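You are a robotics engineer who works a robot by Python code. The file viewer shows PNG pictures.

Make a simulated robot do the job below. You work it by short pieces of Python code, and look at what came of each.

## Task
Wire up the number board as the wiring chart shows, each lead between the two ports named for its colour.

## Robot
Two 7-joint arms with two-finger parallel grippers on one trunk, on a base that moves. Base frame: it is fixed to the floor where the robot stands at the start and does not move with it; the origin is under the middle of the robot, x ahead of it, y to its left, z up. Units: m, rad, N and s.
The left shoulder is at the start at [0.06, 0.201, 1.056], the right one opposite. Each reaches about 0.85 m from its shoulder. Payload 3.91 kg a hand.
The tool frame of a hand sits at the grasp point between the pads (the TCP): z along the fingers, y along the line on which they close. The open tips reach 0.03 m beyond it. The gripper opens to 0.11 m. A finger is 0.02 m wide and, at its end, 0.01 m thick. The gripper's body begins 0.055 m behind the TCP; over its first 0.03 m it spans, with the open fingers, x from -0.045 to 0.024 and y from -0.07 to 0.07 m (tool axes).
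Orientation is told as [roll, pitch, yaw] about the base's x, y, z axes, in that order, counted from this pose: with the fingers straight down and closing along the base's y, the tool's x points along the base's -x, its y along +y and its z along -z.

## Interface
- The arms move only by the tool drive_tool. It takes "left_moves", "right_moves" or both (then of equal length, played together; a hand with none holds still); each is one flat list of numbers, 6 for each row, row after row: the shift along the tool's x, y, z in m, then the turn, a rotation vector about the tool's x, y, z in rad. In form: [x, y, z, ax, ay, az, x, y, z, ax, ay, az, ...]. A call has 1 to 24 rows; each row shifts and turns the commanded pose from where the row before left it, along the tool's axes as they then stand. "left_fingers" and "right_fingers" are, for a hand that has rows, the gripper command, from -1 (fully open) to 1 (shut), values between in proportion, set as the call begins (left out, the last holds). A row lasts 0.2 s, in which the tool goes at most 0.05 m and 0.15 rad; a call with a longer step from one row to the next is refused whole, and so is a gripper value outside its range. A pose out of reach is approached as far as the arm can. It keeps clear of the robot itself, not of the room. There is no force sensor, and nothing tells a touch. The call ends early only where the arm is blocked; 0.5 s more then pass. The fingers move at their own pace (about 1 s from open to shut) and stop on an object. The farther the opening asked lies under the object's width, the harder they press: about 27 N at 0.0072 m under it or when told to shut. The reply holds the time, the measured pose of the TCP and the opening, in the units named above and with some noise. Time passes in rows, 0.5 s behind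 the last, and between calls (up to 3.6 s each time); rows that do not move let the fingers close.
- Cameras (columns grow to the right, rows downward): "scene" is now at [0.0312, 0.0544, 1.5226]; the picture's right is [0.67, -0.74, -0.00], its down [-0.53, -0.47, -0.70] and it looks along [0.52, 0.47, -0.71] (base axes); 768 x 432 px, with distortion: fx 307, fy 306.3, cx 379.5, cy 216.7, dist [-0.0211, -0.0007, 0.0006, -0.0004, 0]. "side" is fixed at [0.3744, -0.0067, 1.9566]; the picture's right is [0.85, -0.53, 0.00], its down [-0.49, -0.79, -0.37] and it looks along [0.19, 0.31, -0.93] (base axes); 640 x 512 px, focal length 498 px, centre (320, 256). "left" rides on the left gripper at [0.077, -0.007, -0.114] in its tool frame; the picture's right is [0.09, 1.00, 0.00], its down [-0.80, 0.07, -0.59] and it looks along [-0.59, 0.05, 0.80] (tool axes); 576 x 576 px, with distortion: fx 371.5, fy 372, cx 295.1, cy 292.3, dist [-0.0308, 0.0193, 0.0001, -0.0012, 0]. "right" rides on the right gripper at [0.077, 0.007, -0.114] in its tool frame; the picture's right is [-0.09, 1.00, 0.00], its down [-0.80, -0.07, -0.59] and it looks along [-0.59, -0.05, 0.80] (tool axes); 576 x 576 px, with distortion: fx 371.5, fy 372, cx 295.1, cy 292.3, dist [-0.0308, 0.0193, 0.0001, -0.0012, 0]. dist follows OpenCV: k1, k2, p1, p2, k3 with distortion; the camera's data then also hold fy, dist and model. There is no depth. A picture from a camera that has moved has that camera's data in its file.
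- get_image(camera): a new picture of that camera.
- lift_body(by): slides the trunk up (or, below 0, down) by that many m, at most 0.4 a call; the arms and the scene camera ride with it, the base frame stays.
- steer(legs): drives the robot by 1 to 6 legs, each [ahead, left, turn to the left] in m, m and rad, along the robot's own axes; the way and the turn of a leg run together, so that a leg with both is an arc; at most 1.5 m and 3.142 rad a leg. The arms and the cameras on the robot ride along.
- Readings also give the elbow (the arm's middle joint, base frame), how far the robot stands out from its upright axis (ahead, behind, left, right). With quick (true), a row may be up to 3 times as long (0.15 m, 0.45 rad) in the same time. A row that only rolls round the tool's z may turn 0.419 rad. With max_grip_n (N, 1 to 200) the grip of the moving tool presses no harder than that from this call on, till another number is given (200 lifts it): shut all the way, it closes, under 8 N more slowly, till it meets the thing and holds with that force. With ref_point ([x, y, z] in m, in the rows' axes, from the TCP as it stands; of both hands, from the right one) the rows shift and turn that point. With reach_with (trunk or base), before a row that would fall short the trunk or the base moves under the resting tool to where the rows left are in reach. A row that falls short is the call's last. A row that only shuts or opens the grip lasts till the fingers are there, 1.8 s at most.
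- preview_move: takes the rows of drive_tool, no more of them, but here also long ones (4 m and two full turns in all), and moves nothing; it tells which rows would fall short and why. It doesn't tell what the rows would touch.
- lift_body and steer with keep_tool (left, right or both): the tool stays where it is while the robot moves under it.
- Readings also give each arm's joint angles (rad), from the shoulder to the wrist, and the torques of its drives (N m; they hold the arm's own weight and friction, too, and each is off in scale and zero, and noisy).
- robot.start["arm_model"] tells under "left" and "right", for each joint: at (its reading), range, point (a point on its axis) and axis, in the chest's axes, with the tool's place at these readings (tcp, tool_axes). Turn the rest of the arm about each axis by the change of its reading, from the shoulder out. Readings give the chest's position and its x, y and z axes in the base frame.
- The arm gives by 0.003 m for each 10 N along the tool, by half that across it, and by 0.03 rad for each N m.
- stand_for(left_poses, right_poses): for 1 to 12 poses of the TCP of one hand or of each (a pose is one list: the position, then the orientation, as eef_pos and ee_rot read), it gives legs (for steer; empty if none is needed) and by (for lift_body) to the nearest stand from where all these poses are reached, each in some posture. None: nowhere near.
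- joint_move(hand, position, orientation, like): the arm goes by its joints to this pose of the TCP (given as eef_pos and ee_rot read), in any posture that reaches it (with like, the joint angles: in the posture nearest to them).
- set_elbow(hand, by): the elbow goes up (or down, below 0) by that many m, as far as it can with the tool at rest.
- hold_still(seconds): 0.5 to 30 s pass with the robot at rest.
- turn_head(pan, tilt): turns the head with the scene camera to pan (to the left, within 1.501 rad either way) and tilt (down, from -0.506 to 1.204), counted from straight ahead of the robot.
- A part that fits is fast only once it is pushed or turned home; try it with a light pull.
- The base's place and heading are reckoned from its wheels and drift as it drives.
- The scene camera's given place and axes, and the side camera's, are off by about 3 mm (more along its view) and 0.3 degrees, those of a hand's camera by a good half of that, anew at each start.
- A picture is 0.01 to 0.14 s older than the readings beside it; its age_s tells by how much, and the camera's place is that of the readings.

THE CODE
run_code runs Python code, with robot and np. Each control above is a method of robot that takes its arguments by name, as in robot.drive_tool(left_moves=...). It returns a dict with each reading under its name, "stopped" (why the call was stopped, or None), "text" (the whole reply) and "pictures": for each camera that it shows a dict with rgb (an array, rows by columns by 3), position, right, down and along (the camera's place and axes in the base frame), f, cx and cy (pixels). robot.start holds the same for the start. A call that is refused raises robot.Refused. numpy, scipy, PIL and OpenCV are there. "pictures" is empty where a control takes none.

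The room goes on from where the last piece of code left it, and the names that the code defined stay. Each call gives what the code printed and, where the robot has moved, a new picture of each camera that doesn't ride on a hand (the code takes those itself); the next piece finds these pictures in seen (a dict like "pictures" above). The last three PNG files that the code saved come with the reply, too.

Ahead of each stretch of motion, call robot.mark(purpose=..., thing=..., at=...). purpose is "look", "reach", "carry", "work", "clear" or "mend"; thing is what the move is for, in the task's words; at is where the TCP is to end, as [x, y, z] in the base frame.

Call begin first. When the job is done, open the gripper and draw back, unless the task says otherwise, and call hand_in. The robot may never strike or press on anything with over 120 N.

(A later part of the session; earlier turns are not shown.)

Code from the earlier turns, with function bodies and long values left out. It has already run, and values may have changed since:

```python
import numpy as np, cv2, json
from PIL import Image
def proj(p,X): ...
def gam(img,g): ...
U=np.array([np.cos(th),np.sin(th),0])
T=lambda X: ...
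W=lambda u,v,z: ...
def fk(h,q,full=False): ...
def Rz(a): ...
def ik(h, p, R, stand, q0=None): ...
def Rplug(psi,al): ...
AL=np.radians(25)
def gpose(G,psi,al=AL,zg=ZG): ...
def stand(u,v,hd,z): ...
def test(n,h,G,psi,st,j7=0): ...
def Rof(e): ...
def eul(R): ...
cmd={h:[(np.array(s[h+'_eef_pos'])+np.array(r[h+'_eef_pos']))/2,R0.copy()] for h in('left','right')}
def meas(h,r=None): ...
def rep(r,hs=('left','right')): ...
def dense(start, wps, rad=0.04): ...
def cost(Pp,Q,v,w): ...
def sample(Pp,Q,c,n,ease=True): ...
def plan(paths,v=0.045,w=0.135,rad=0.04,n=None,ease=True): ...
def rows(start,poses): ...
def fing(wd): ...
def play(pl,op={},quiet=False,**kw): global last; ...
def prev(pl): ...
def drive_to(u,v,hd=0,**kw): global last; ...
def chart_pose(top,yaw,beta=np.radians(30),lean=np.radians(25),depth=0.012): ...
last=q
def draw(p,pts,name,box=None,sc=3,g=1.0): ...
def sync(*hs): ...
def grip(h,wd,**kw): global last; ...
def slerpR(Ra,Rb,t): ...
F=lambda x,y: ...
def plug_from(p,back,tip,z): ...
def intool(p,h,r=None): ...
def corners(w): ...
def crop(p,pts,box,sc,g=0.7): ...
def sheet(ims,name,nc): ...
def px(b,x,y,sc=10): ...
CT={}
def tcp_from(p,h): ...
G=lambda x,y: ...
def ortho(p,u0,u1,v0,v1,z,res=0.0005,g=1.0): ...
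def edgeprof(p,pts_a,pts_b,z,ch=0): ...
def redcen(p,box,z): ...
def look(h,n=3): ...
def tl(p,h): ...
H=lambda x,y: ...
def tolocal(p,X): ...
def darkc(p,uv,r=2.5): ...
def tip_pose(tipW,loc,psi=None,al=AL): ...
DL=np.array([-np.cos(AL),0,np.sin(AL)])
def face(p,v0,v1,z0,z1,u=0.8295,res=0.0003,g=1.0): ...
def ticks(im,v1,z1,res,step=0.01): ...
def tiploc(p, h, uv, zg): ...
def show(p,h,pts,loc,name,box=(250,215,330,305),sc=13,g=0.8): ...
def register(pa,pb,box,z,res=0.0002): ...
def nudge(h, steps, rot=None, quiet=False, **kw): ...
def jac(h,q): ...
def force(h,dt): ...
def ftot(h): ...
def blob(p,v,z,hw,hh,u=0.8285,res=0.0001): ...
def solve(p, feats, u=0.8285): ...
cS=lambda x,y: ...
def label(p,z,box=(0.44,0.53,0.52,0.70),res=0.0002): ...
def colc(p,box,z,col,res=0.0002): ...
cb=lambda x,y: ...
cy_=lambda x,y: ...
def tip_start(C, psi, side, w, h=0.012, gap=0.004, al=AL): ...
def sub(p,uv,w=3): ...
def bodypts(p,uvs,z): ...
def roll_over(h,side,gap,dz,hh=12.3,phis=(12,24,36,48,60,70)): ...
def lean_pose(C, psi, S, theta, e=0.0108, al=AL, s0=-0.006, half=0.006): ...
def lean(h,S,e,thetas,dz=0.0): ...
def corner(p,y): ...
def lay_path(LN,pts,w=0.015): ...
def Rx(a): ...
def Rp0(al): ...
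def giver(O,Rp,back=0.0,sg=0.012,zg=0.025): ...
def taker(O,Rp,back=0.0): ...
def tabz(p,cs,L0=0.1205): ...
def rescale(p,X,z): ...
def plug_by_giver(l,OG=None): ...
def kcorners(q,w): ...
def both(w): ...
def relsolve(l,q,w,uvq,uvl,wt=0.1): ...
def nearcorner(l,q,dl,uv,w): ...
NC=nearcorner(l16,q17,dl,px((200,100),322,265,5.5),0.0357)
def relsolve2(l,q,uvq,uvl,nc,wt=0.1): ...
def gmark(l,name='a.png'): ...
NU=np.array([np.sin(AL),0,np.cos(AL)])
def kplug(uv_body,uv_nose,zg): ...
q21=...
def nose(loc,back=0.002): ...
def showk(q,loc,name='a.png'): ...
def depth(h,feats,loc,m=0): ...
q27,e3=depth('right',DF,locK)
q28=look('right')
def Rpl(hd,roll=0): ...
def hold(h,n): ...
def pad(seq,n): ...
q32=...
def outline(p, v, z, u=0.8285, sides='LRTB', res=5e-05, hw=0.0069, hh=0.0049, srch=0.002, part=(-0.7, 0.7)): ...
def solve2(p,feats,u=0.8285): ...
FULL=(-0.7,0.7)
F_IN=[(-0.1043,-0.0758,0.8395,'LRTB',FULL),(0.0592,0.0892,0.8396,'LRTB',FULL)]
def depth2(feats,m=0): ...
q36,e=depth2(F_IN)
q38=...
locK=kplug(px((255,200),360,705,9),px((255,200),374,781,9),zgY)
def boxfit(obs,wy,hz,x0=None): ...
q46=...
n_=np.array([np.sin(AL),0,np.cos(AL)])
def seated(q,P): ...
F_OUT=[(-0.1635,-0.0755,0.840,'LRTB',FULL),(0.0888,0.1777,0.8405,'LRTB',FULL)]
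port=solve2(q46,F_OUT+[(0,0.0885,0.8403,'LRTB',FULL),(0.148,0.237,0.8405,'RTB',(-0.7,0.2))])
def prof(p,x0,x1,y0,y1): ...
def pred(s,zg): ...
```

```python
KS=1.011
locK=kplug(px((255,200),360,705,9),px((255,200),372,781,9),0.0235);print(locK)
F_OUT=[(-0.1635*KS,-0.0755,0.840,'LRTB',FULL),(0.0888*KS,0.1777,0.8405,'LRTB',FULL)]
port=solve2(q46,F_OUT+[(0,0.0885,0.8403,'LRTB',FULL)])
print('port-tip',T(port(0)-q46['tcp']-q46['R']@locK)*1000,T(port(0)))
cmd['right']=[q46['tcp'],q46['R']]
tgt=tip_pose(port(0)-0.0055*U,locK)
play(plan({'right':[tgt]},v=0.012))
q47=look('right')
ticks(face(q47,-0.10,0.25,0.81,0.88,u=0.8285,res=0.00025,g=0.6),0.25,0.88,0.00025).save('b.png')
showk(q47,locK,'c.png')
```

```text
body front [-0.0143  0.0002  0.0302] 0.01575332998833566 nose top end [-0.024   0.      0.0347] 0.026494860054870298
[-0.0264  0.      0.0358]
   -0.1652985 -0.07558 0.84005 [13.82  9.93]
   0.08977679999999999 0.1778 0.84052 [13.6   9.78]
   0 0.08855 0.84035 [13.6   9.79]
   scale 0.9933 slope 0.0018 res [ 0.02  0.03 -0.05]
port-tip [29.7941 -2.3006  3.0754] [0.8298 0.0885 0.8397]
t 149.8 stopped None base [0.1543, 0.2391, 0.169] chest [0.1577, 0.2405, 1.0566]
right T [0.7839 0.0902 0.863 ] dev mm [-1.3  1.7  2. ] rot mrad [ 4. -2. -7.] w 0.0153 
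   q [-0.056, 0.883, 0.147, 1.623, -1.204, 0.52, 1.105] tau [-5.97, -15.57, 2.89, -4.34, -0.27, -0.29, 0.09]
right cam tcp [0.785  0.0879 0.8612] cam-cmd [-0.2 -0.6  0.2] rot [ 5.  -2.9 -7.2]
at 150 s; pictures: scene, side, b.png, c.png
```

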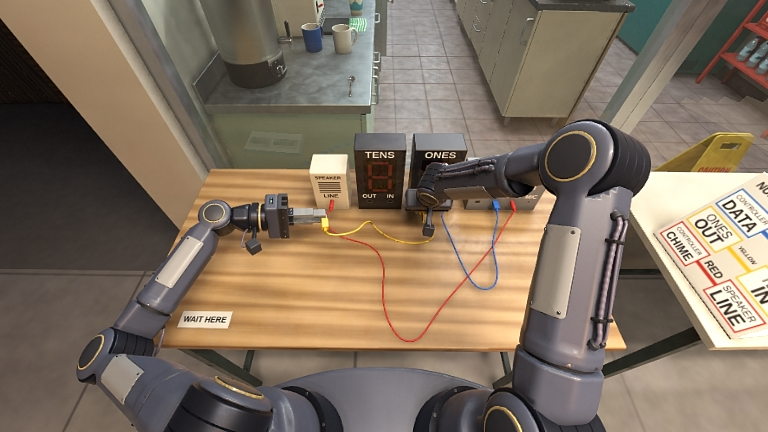

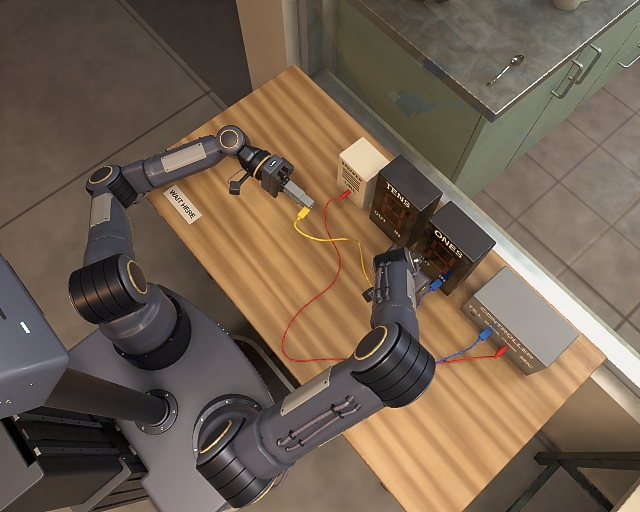

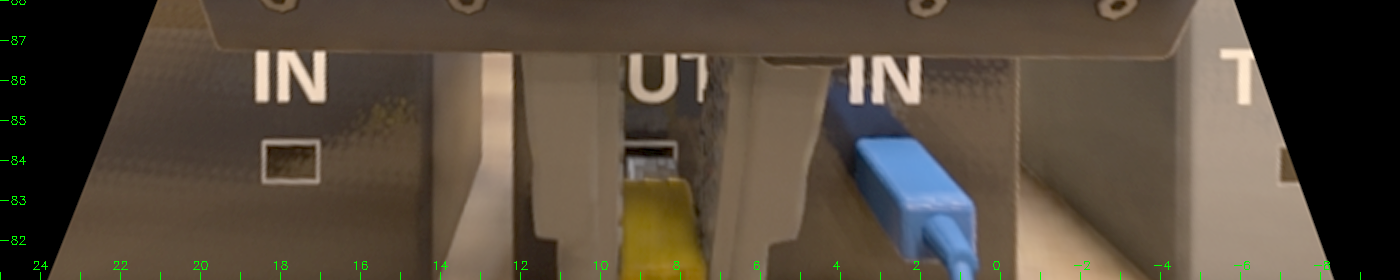

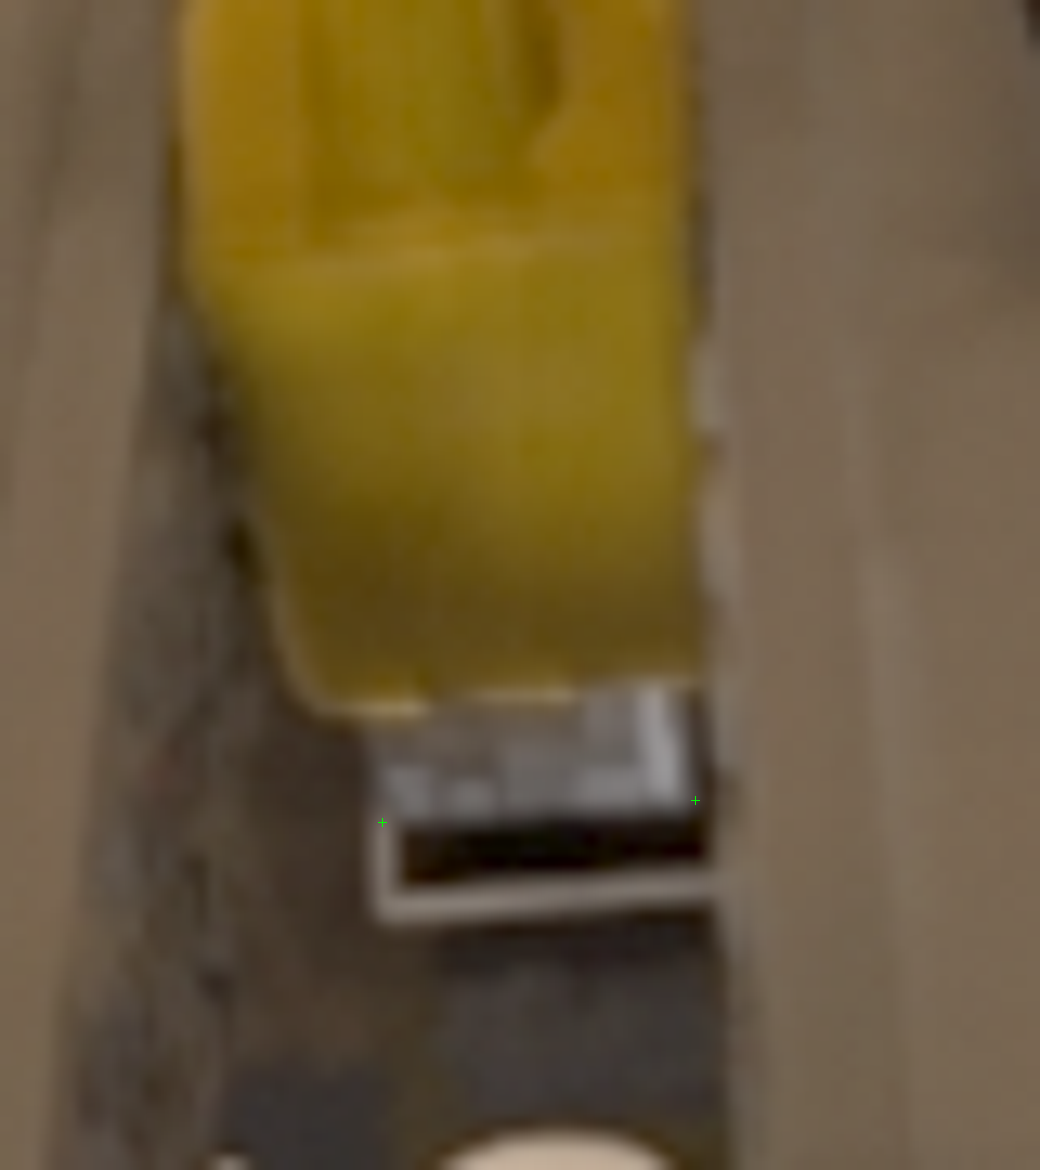

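```python
def match(p,va,vb,z0=0.8525,z1=0.861,hw=0.0075,res=0.00005,u=0.8285,sr=0.004):
    g=lambda v,a,b,w:cv2.GaussianBlur(face(p,v-w,v+w,a,b,u=u,res=res).astype(np.float32).sum(2),(0,0),3)
    A=g(va,z0,z1,hw);B=g(vb,z0-0.0015,z1+0.0015,hw+sr)
    r=cv2.matchTemplate(B,A,cv2.TM_CCOEFF_NORMED);iy,ix=np.unravel_index(r.argmax(),r.shape)
    return vb+sr-ix*res-va,0.0015-iy*res,r.max()
def solve3(p,u=0.8285):
    v,z,sz=outline(p,0.1775,0.8398,u,'LRTB',srch=0.0025)
    dv,dz,c=match(p,v-0.0025,v-0.0025-0.1485,z+0.0125,z+0.021)
    k=-dv/(0.148*KS);sl=dz/dv;c0=T(p['position']);print('  TENS IN',round(v,5),round(z,5),sz,'k',round(k,4),'slope',round(sl,4),'corr',round(c,3))
    return lambda m:W(*(c0+(np.array([u,v+k*(m-0.0888*KS),z+sl*(m-0.0888*KS)])-c0)/k))
port=solve3(q47)
e=T(port(0)-q47['tcp']-q47['R']@locK)*1000;print('port-tip',e,T(port(0)))
print(outline(q47,0.0881,0.8396,sides='T',part=(-0.7,0.4)))
port_b=solve2(q47,[(0.0888*KS,0.1777,0.8398,'LRTB',FULL),(-0.1635*KS,-0.0768,0.839,'L',FULL)]);print(T(port_b(0)-q47['tcp']-q47['R']@locK)*1000)
```

```text
TENS IN 0.17737 0.83966 [13.57  9.77] k 0.9938 slope 0.003 corr 0.993
port-tip [ 5.3921  0.3703 -1.2447] [0.8295 0.0881 0.8388]
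(0.0881, np.float64(0.839349004907943), array([0, 0]))
   0.08977679999999999 0.17737 0.83966 [13.57  9.77]
   -0.1652985 -0.07628 0.839 [0 0]
   scale 0.9944 slope 0.0026 res [-0.  0.]
[ 5.2875  0.3193 -1.1448]
at 150 s; pictures: none, as the robot has not moved
```

```python
tauF=np.array(last['right_joint torques'])
robot.mark(purpose='work',thing='yellow lead',at=tip_pose(port(0)+0.013*U,locK)[0].tolist())
nudge('right',[(2.0,0.35,-1.2),(2.9,0,0),(2.9,0,0)])
def depth3(m=0):
    q=look('right');port=solve3(q);e=T(port(m)-q['tcp']-q['R']@locK)*1000;print('port-tip',e,'depth',round(-e[0]-e[2]*1.67,2),'F total',ftot('right'));return q,e
q48,e=depth3()
showk(q48,locK,'c.png')
```

```text
t 151.2 stopped None base [0.1543, 0.2391, 0.169] chest [0.1577, 0.2405, 1.0566]
right T [0.7912 0.0909 0.8597] dev mm [-1.8  2.1 -0.1] rot mrad [ 5.  1. -3.] w 0.0153 
   q [-0.044, 0.901, 0.161, 1.588, -1.182, 0.534, 1.065] tau [-5.72, -18.47, 3.26, -6.11, -0.42, -0.32, 0.08]
dtau [ 0.25 -2.9   0.37 -1.77 -0.15 -0.03 -0.01] F~ [ 0.1 -1.3  4.8]
right cam tcp [0.7923 0.0889 0.861 ] cam-cmd [-0.7  0.1  1.1] rot [ 5.3  0.8 -5.7]
  TENS IN 0.17869 0.84019 [13.62  9.78] k 0.9971 slope 0.0037 corr 0.993
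port-tip [-2.3943  0.273  -0.0578] depth 2.49 F total [ 0.1 -1.3  4.8]
at 151 s; pictures: scene, side, c.png
```

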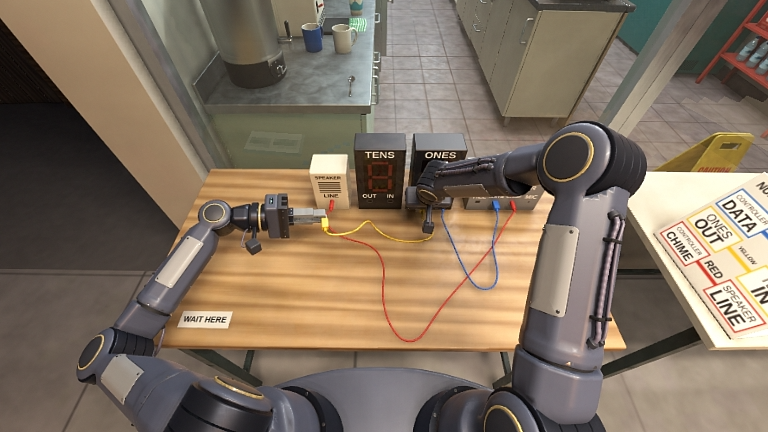

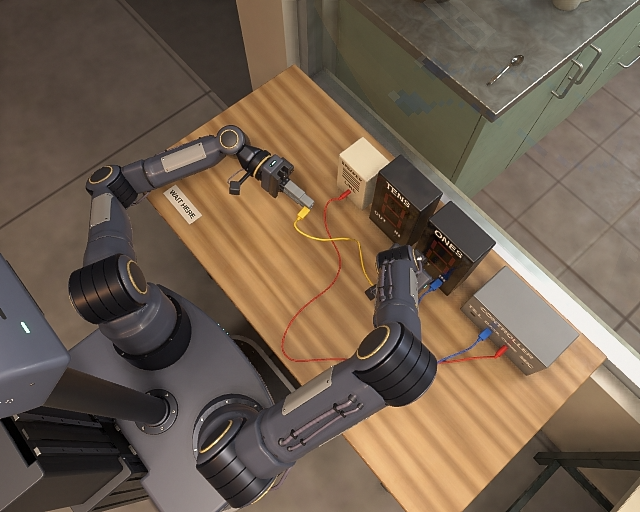

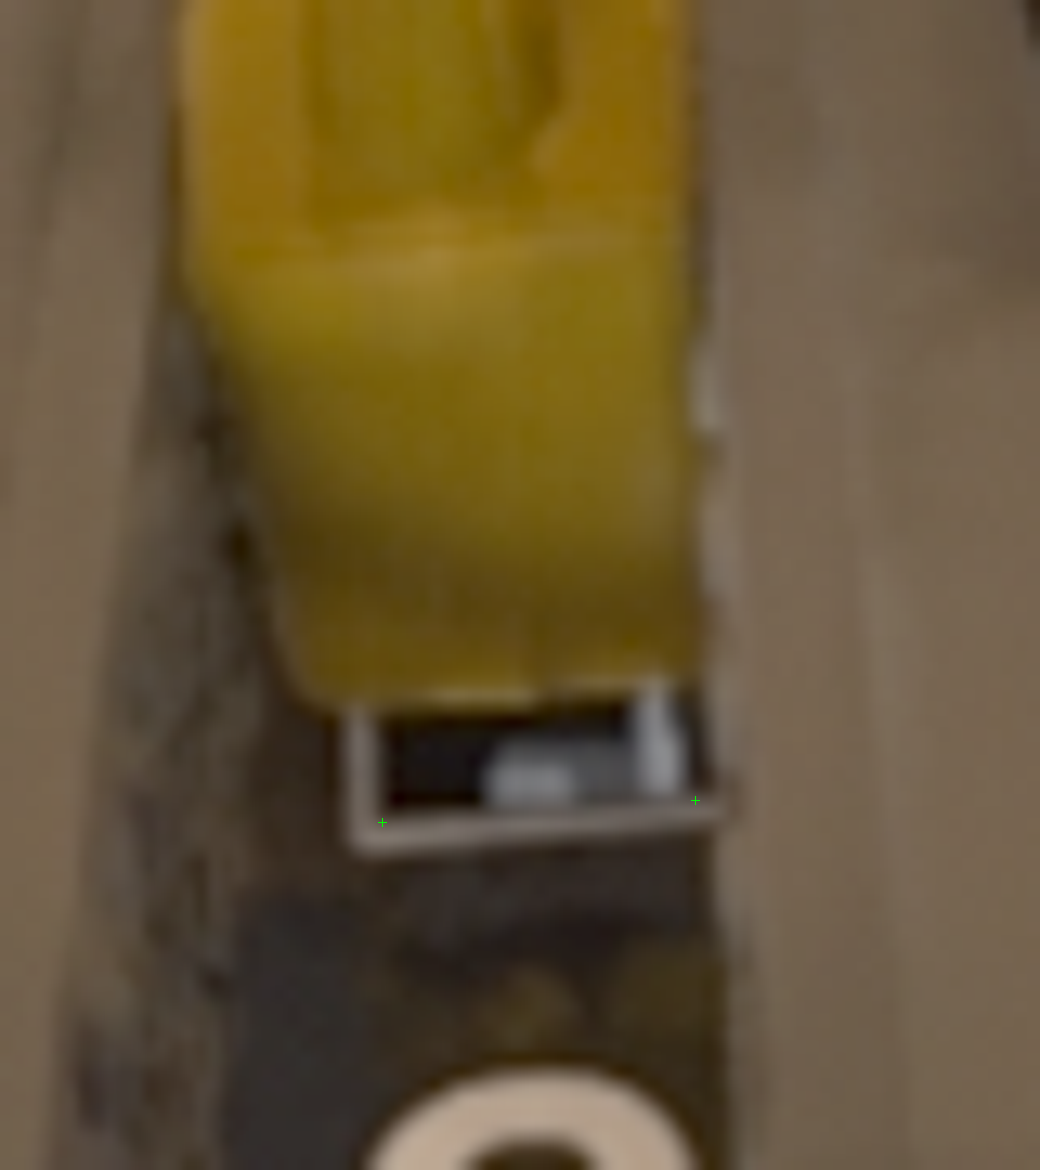

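```python
nudge('right',[(2.0,0.2,-0.2),(3.5,0,0),(3.5,0,0),(3.5,0,0),(3.0,0,0),(2.5,0,0)])
q49,e=depth3()
showk(q49,locK,'c.png')
```

```text
t 152.8 stopped None base [0.1542, 0.2391, 0.169] chest [0.1546, 0.2413, 1.0571]
right T [0.8028 0.0911 0.8617] dev mm [-8.2  2.1  2.1] rot mrad [-1. 13. -1.] w 0.0153 
   q [-0.026, 0.93, 0.188, 1.522, -1.138, 0.576, 0.991] tau [-5.1, -20.07, 2.73, -12.48, -1.4, -2.31, 0.04]
dtau [ 0.62 -1.6  -0.53 -6.37 -0.98 -1.99 -0.04] F~ [17.2  1.  -4.4]
right cam tcp [0.8051 0.0893 0.8623] cam-cmd [-5.9  0.3  2.7] rot [ 0.4 11.4 -3.9]
  TENS IN 0.17834 0.84222 [13.49  9.71] k 0.9888 slope 0.0041 corr 0.992
port-tip [-13.7999   0.278    0.1844] depth 13.49 F total [17.1 -0.4  0.4]
at 153 s; pictures: scene, side, c.png
```

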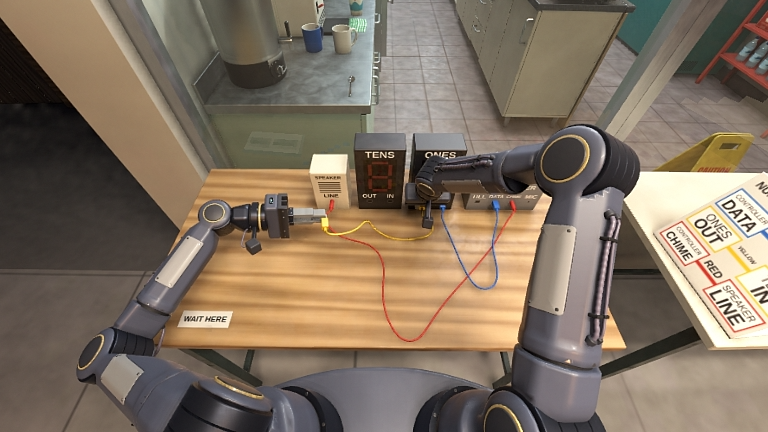

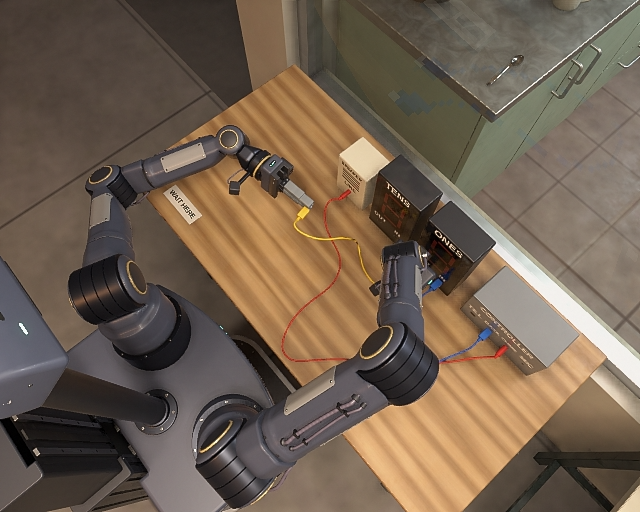

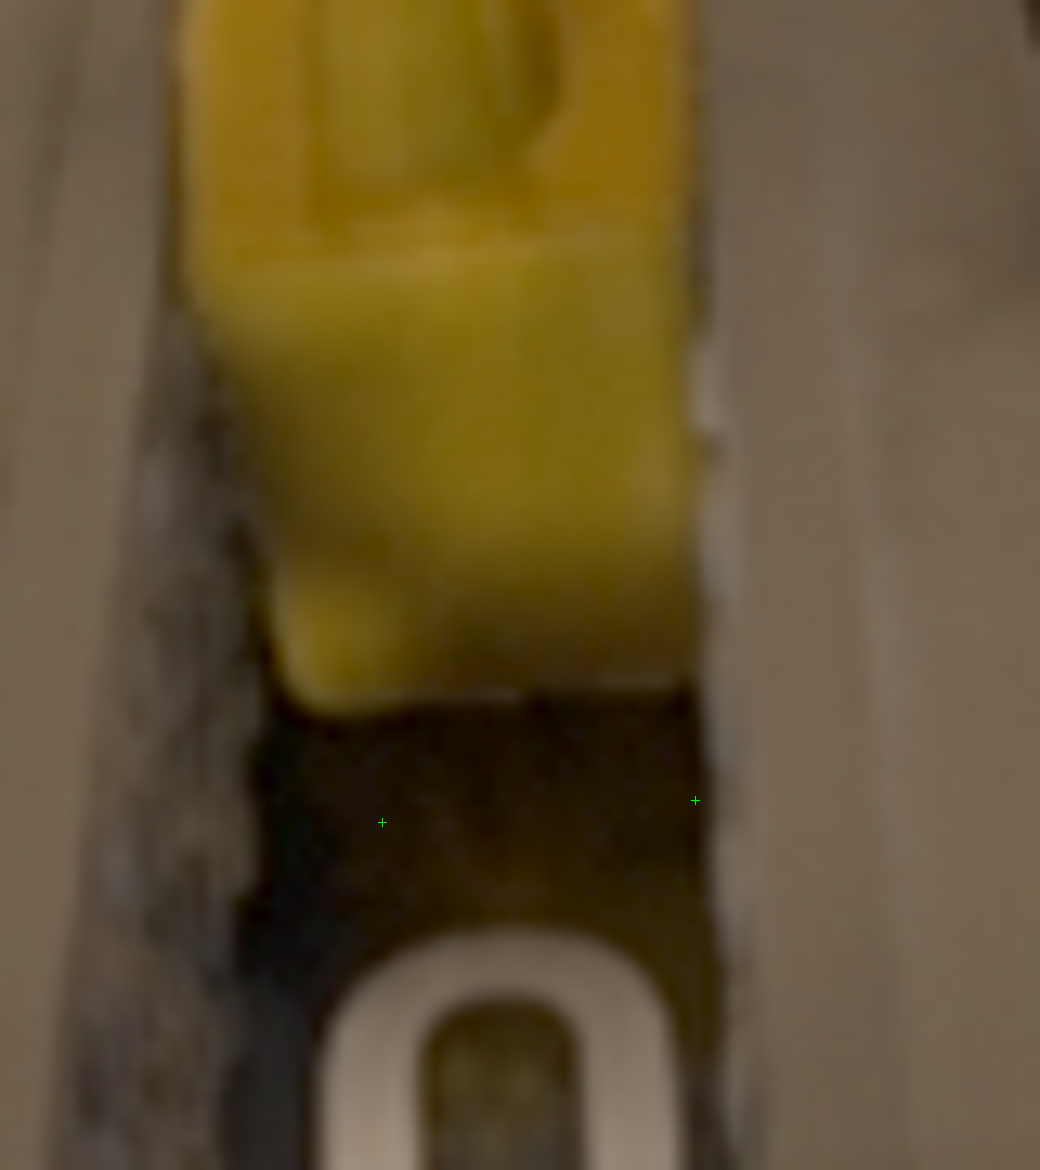

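```python
nudge('right',[(-3.5,0,0),(-3.2,0,0),(-2.2,0,0)])
q50,e=depth3()
```

```text
t 153.8 stopped None base [0.1545, 0.2392, 0.169] chest [0.1572, 0.2423, 1.0585]
right T [0.8024 0.0911 0.8612] dev mm [0.4 2.  1.6] rot mrad [ 2. -3. -3.] w 0.0153 
   q [-0.023, 0.927, 0.188, 1.543, -1.182, 0.557, 1.037] tau [-5.51, -17.45, 1.99, -4.81, -0.46, -0.11, 0.11]
dtau [-0.41  2.62 -0.74  7.67  0.94  2.2   0.07] F~ [-18.1  -1.8   2.5]
right cam tcp [0.8037 0.0883 0.8615] cam-cmd [ 1.6 -0.7  1.8] rot [ 2.3 -2.1 -2.3]
  TENS IN 0.17809 0.84089 [13.61  9.81] k 0.9958 slope 0.002 corr 0.994
port-tip [-13.746    0.3612   0.0825] depth 13.61 F total [-0.4 -1.9  2.5]
at 154 s; pictures: scene, side
```

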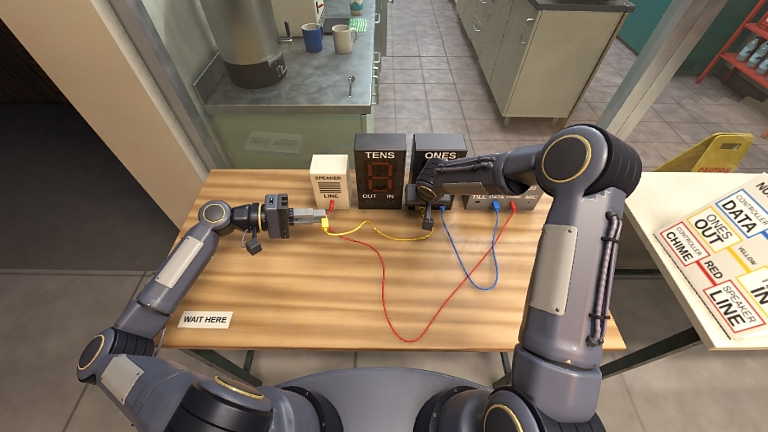

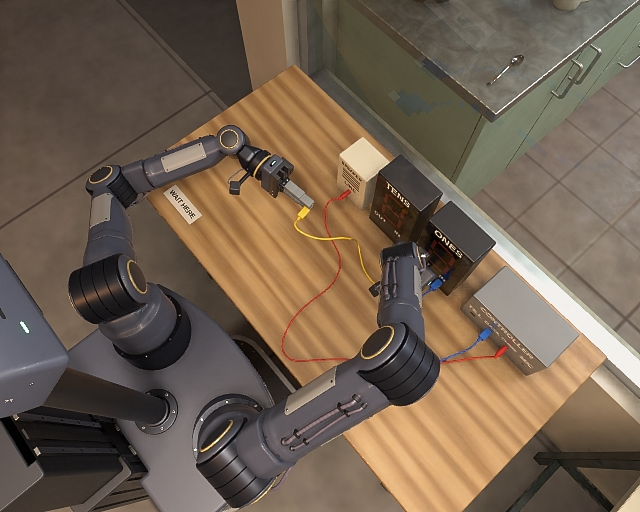

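```python
nudge('right',[(-1.3,0,0)])
q51,e=depth3()
l38=look('left')
Image.fromarray(gam(l38['rgb'],0.8)).resize((1152,1152),Image.LANCZOS).save('a.png')
Image.fromarray(gam(q51['rgb'],0.7)).resize((1152,1152),Image.LANCZOS).save('b.png')
```

```text
t 154.3 stopped None base [0.1544, 0.2392, 0.169] chest [0.1575, 0.2423, 1.0584]
right T [0.8019 0.091  0.8611] dev mm [1.2 2.  1.5] rot mrad [ 2. -8. -3.] w 0.0153 
   q [-0.028, 0.923, 0.182, 1.548, -1.192, 0.552, 1.049] tau [-5.82, -16.08, 2.58, -2.33, -0.01, 0.44, 0.06]
dtau [-0.31  1.37  0.59  2.48  0.45  0.55 -0.05] F~ [-5.9  0.5  0.4]
right cam tcp [0.8037 0.0875 0.8611] cam-cmd [ 2.9 -1.5  1.4] rot [ 1.4 -7.9 -2.2]
  TENS IN 0.17723 0.8407 [13.6   9.78] k 0.9955 slope 0.0017 corr 0.994
port-tip [-13.8063   0.3263   0.0498] depth 13.72 F total [-6.3 -1.4  2.9]
left cam tcp [0.6903 0.3692 0.9453] cam-cmd [ 2.2 -7.2  0.9] rot [5.7 2.8 5.3]
at 154 s; pictures: scene, side, a.png, b.png
```

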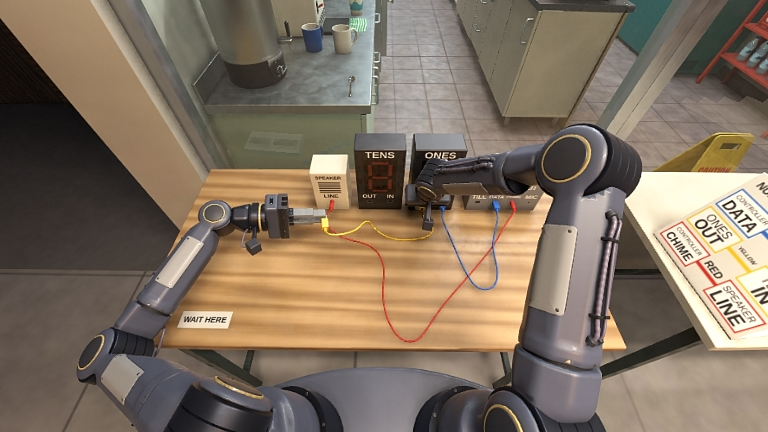

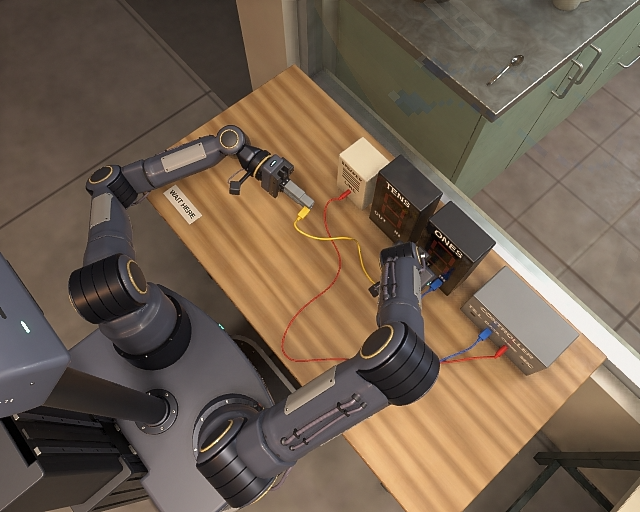

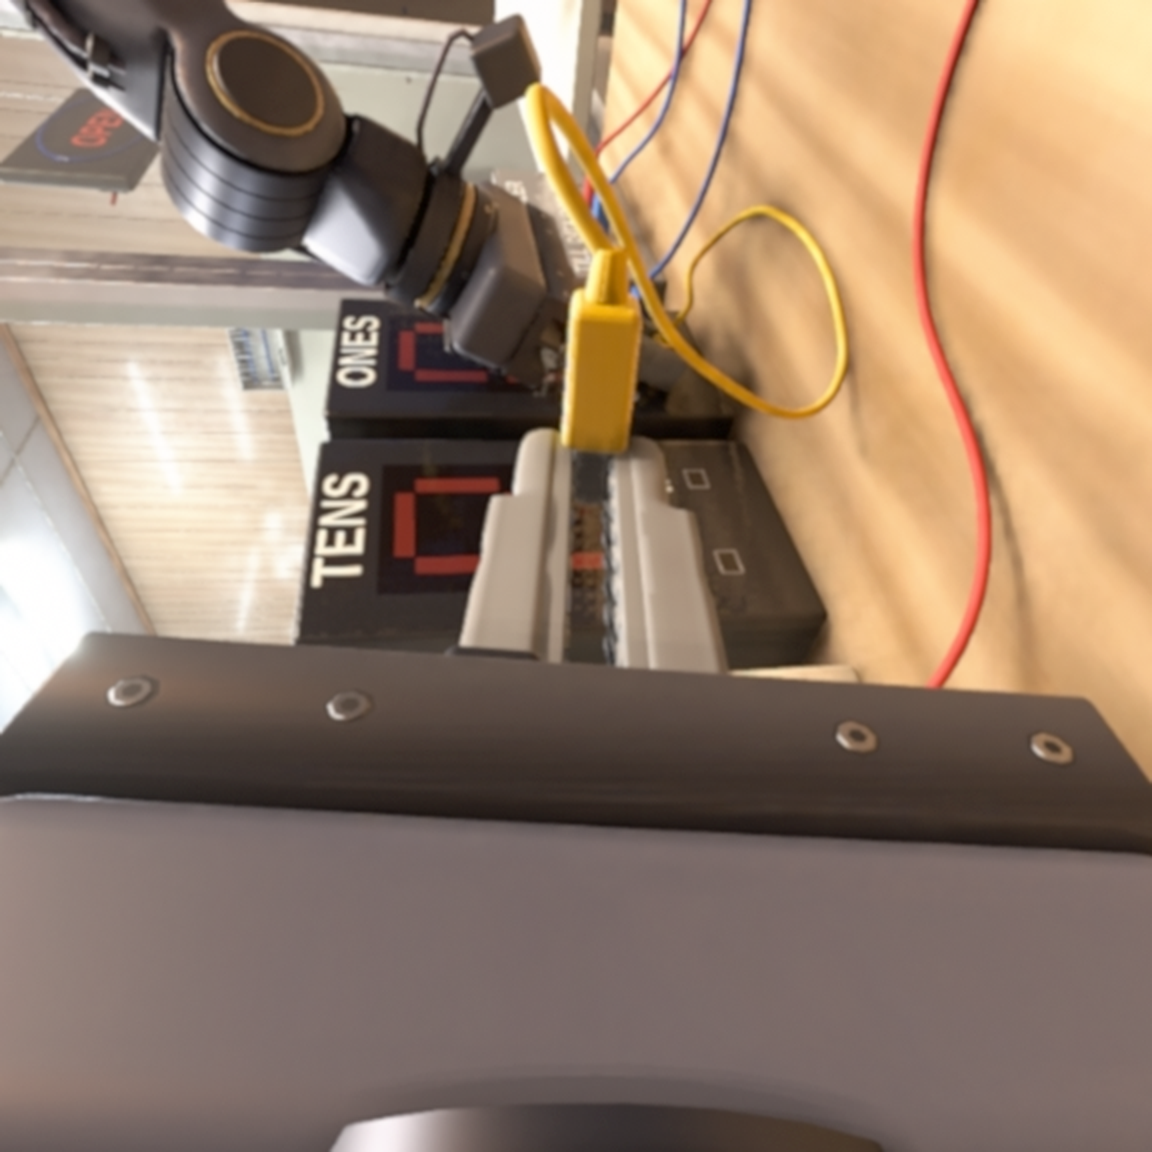

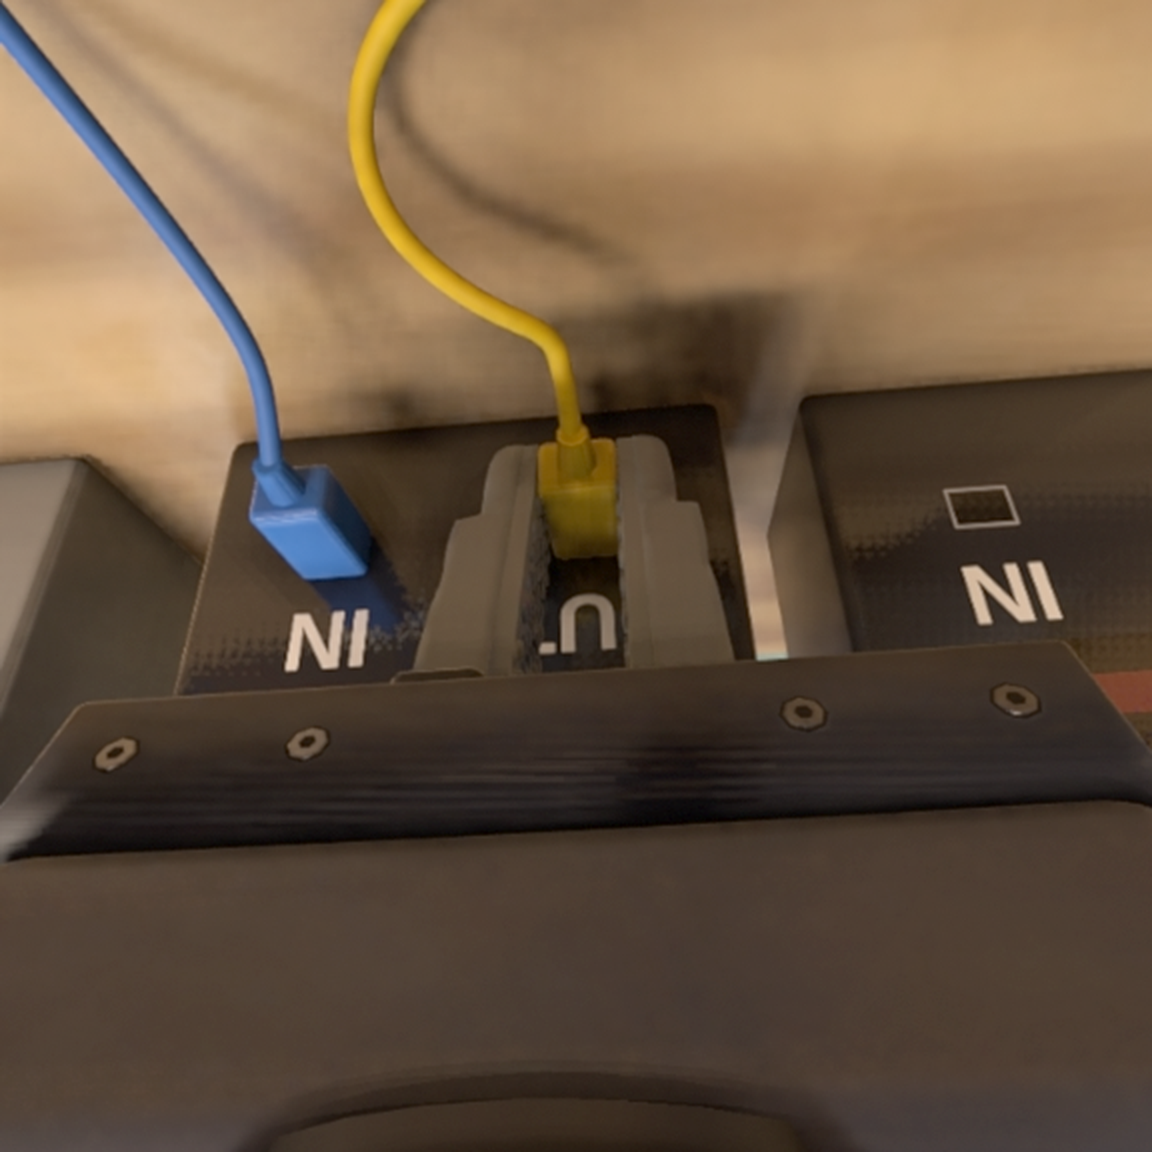

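```python
pR,RR_=cmd['right']
robot.mark(purpose='clear',thing='yellow lead',at=(pR-0.055*RR_[:,2]).tolist())
nudge('right',[(1.6,0,0),(0,0,0),(0,0,0)],op={'right':0.036})
pR,RR_=cmd['right']
O,Rp=plug_by_giver(l38);print(T(O))
tk=taker(O,Rp,0.09)
wr=[(pR-0.06*RR_[:,2],RR_),(W(0.715,0.15,1.01),slerpR(RR_,tk[1],0.4)),tk,taker(O,Rp,0.03)]
pl=plan({'right':wr},v=0.038,rad=0.025)
o=prev(pl)
if 'every row' in o['text'] and last['right_grip_width']>0.03:
    robot.mark(purpose='reach',thing='yellow lead',at=taker(O,Rp)[0].tolist())
    play(pl)
    l39,q52=both(0.0357)
    Image.fromarray(gam(q52['rgb'],0.7)).resize((1152,1152),Image.LANCZOS).save('b.png')
    Image.fromarray(gam(l39['rgb'],0.8)).resize((1152,1152),Image.LANCZOS).save('c.png')
```

```text
t 155.6 stopped None base [0.1543, 0.2391, 0.169] chest [0.1571, 0.2422, 1.0584]
right T [0.7999 0.0912 0.8613] dev mm [-2.4  2.1  1.7] rot mrad [-2. -4. -4.] w 0.036 
   q [-0.03, 0.923, 0.182, 1.548, -1.187, 0.555, 1.045] tau [-5.8, -16.09, 2.87, -4.01, -0.29, -0.38, 0.1]
dtau [ 0.02 -0.01  0.29 -1.68 -0.28 -0.82  0.04] F~ [ 5.8  1.3 -2.2]
[0.6826 0.3426 0.9408]
13 rows: every row is in reach
t 158.8 stopped None base [0.1543, 0.2391, 0.169] chest [0.1569, 0.2424, 1.0582]
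right T [0.6429 0.3289 0.9913] dev mm [-2.6  2.   2. ] rot mrad [-1. -6. -2.] w 0.036 
   q [-0.463, 0.759, 0.41, 1.721, -1.035, 0.733, 1.34] tau [-4.36, -13.78, 3.33, -4.97, -0.28, -0.48, 0.07]
left cam tcp [0.69   0.3693 0.9459] cam-cmd [ 2.  -7.1  1.6] rot [5.7 2.3 5.2]
right cam tcp [0.6444 0.3269 0.9889] cam-cmd [-1.1  0.  -0.4] rot [-0.8 -5.3 -3.2]
at 159 s; pictures: scene, side, a.png, b.png, c.png
```

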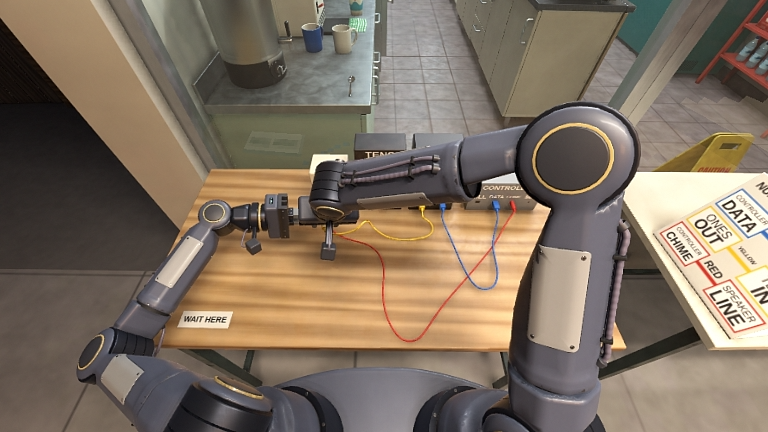

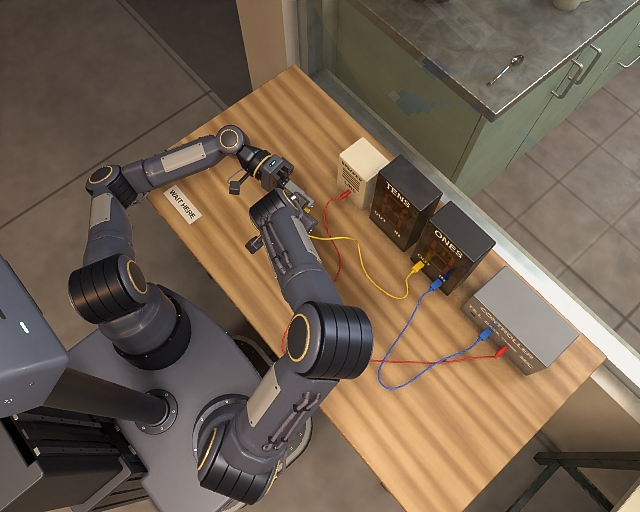

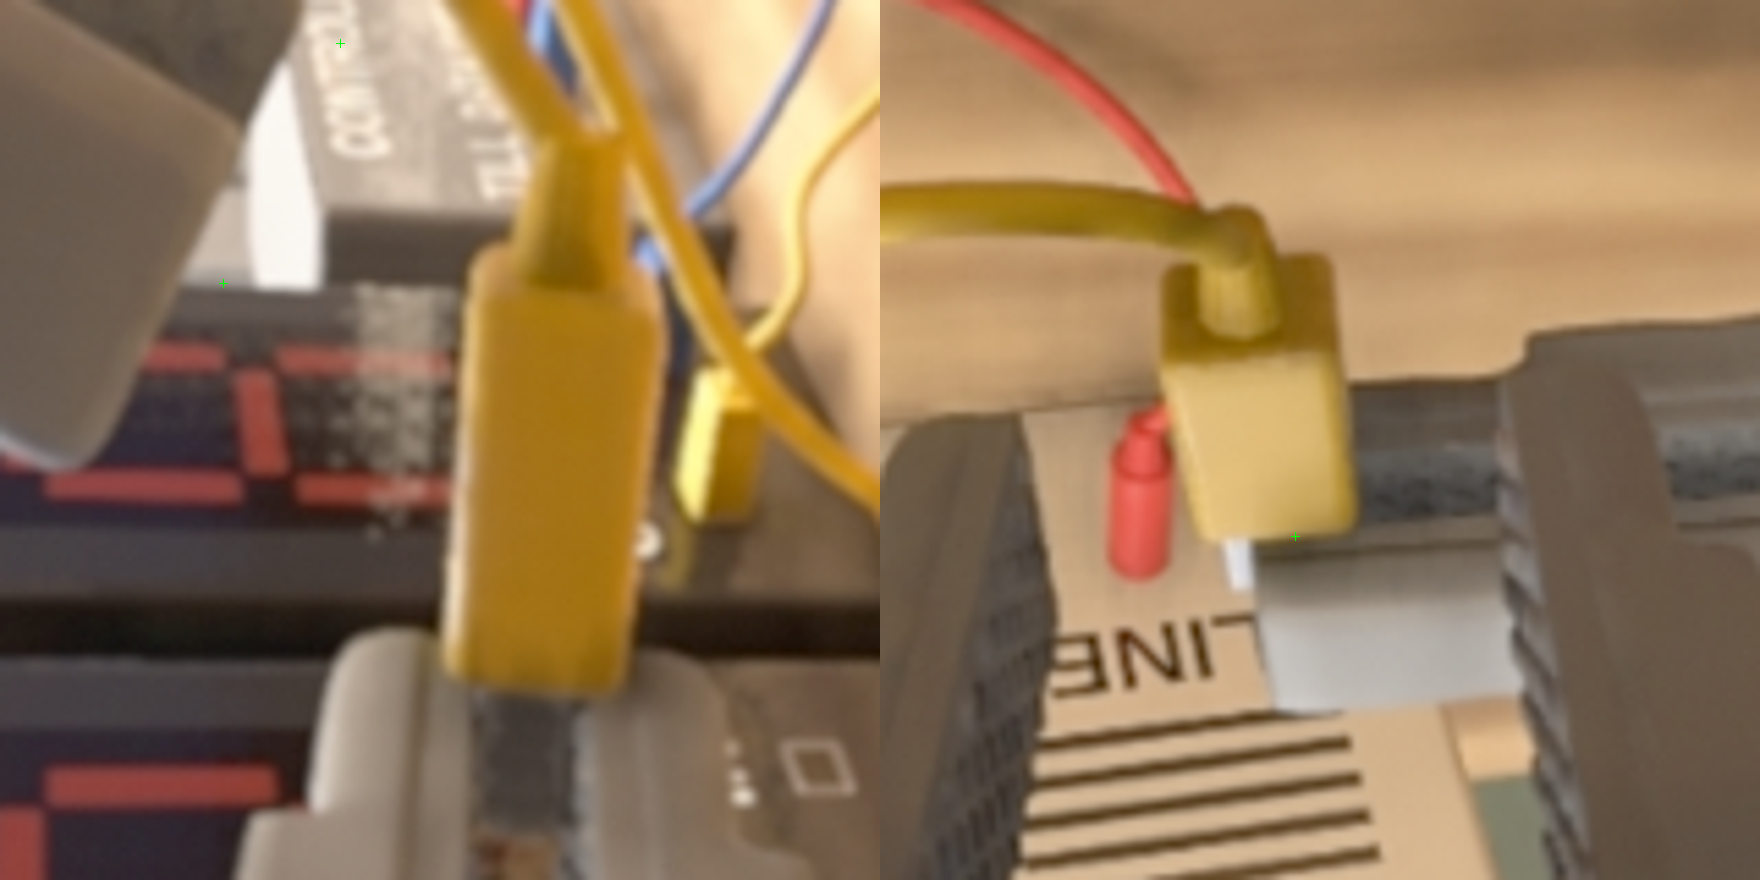

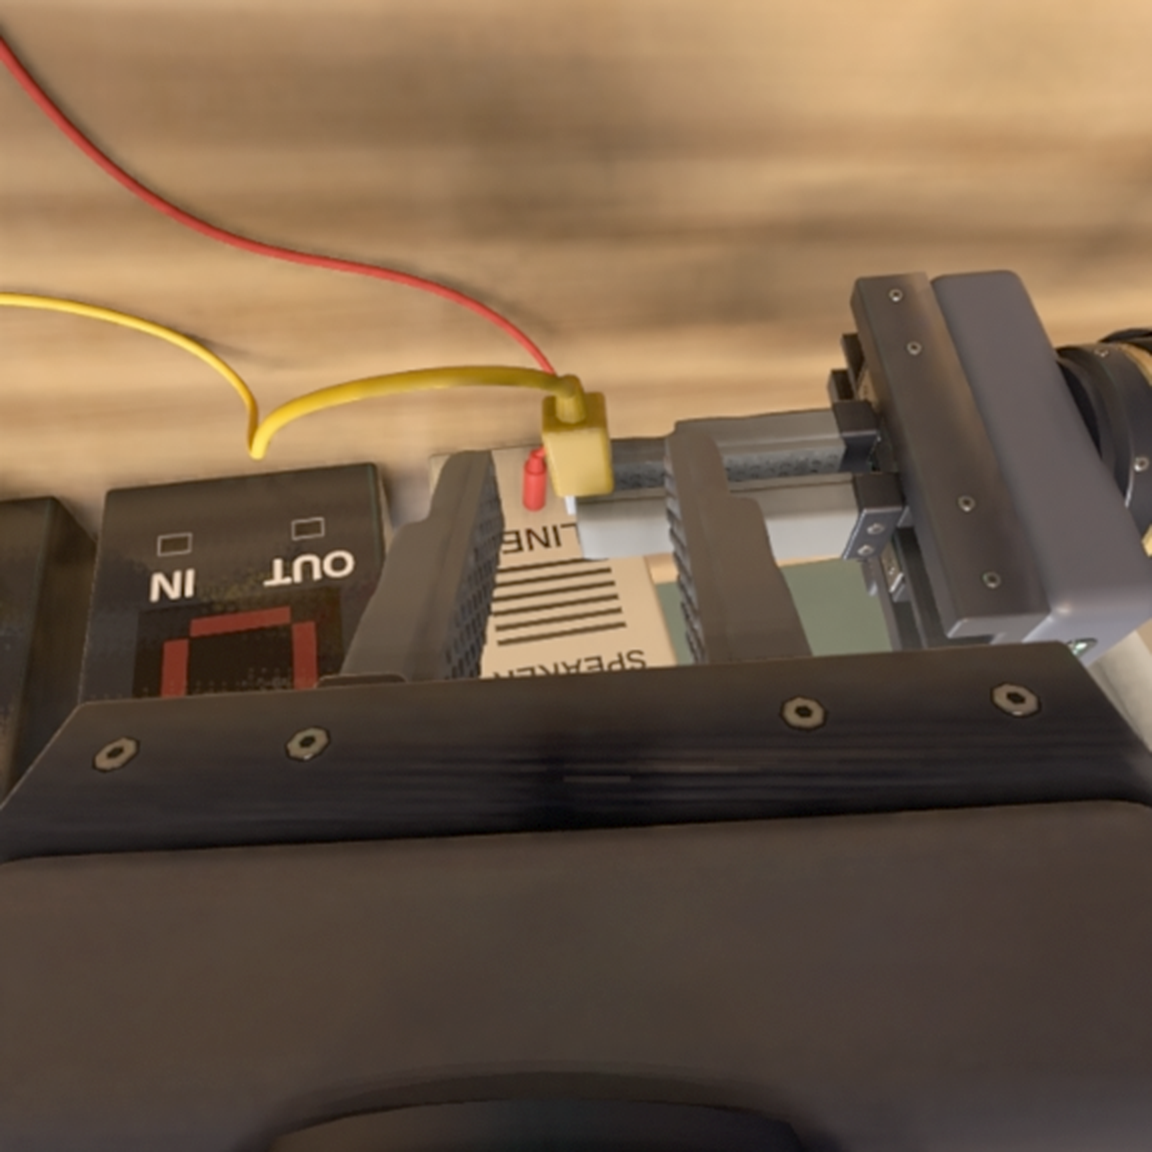

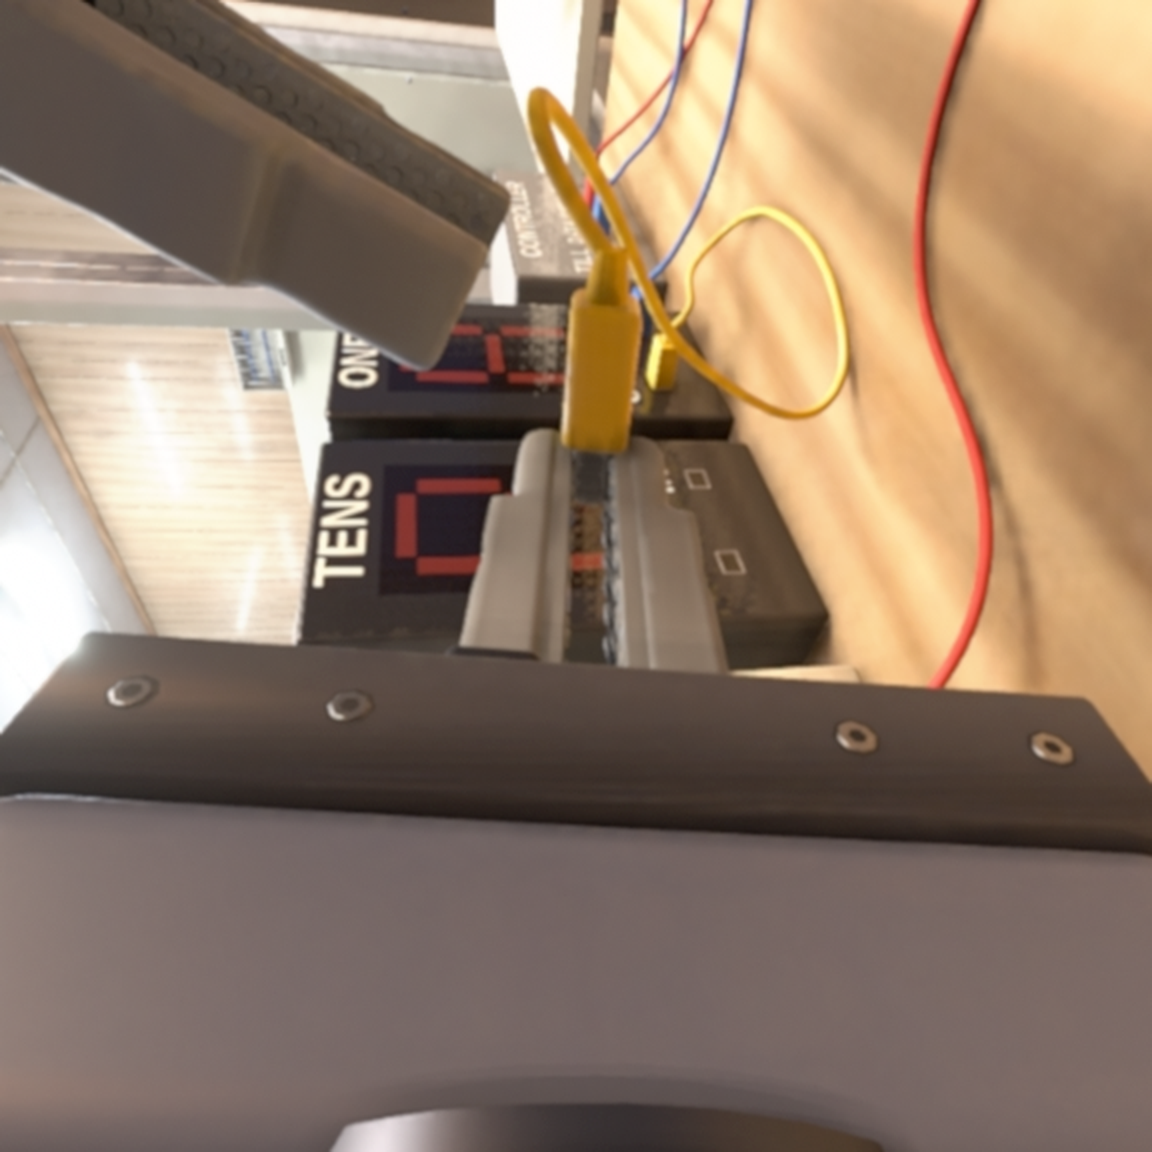

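```python
dl,Ok,Rk=relsolve2(l39,q52,px((220,150),397,539,5.5),px((200,100),251,132,5.5),NC)
O,Rp=plug_by_giver(l39)
cmd['right']=[q52['tcp']+dl,q52['R']]
if np.linalg.norm(dl)<0.007:
    play(plan({'right':[taker(O,Rp,0.0005)]},v=0.01))
    l40,q53=both(0.0357)
```

```text
offset [-3.3831  0.9505  2.0487] res [ 0.2  0.5 -0.3  0.   0.2 -0.4  0.2] O in K [-0.0179 -0.0015  0.0637] zg 0.055394202833079435 s 0.019714776585411223 axis err mrad [2.1709 2.2692 4.6185]
t 160.5 stopped None base [0.1543, 0.2391, 0.169] chest [0.1569, 0.2424, 1.0582]
right T [0.6575 0.3351 0.9646] dev mm [0.9 1.2 1. ] rot mrad [-2.  5. -6.] w 0.036 
   q [-0.459, 0.838, 0.377, 1.674, -1.063, 0.695, 1.34] tau [-4.37, -14.65, 3.26, -4.82, -0.28, -0.49, 0.07]
left cam tcp [0.69   0.3693 0.9458] cam-cmd [ 2.  -7.1  1.5] rot [5.5 2.5 5.2]
right cam tcp [0.6604 0.3335 0.9625] cam-cmd [ 3.9 -0.5 -1.1] rot [ 0.3  6.5 -4.9]
at 161 s; pictures: scene, side, a.png
```

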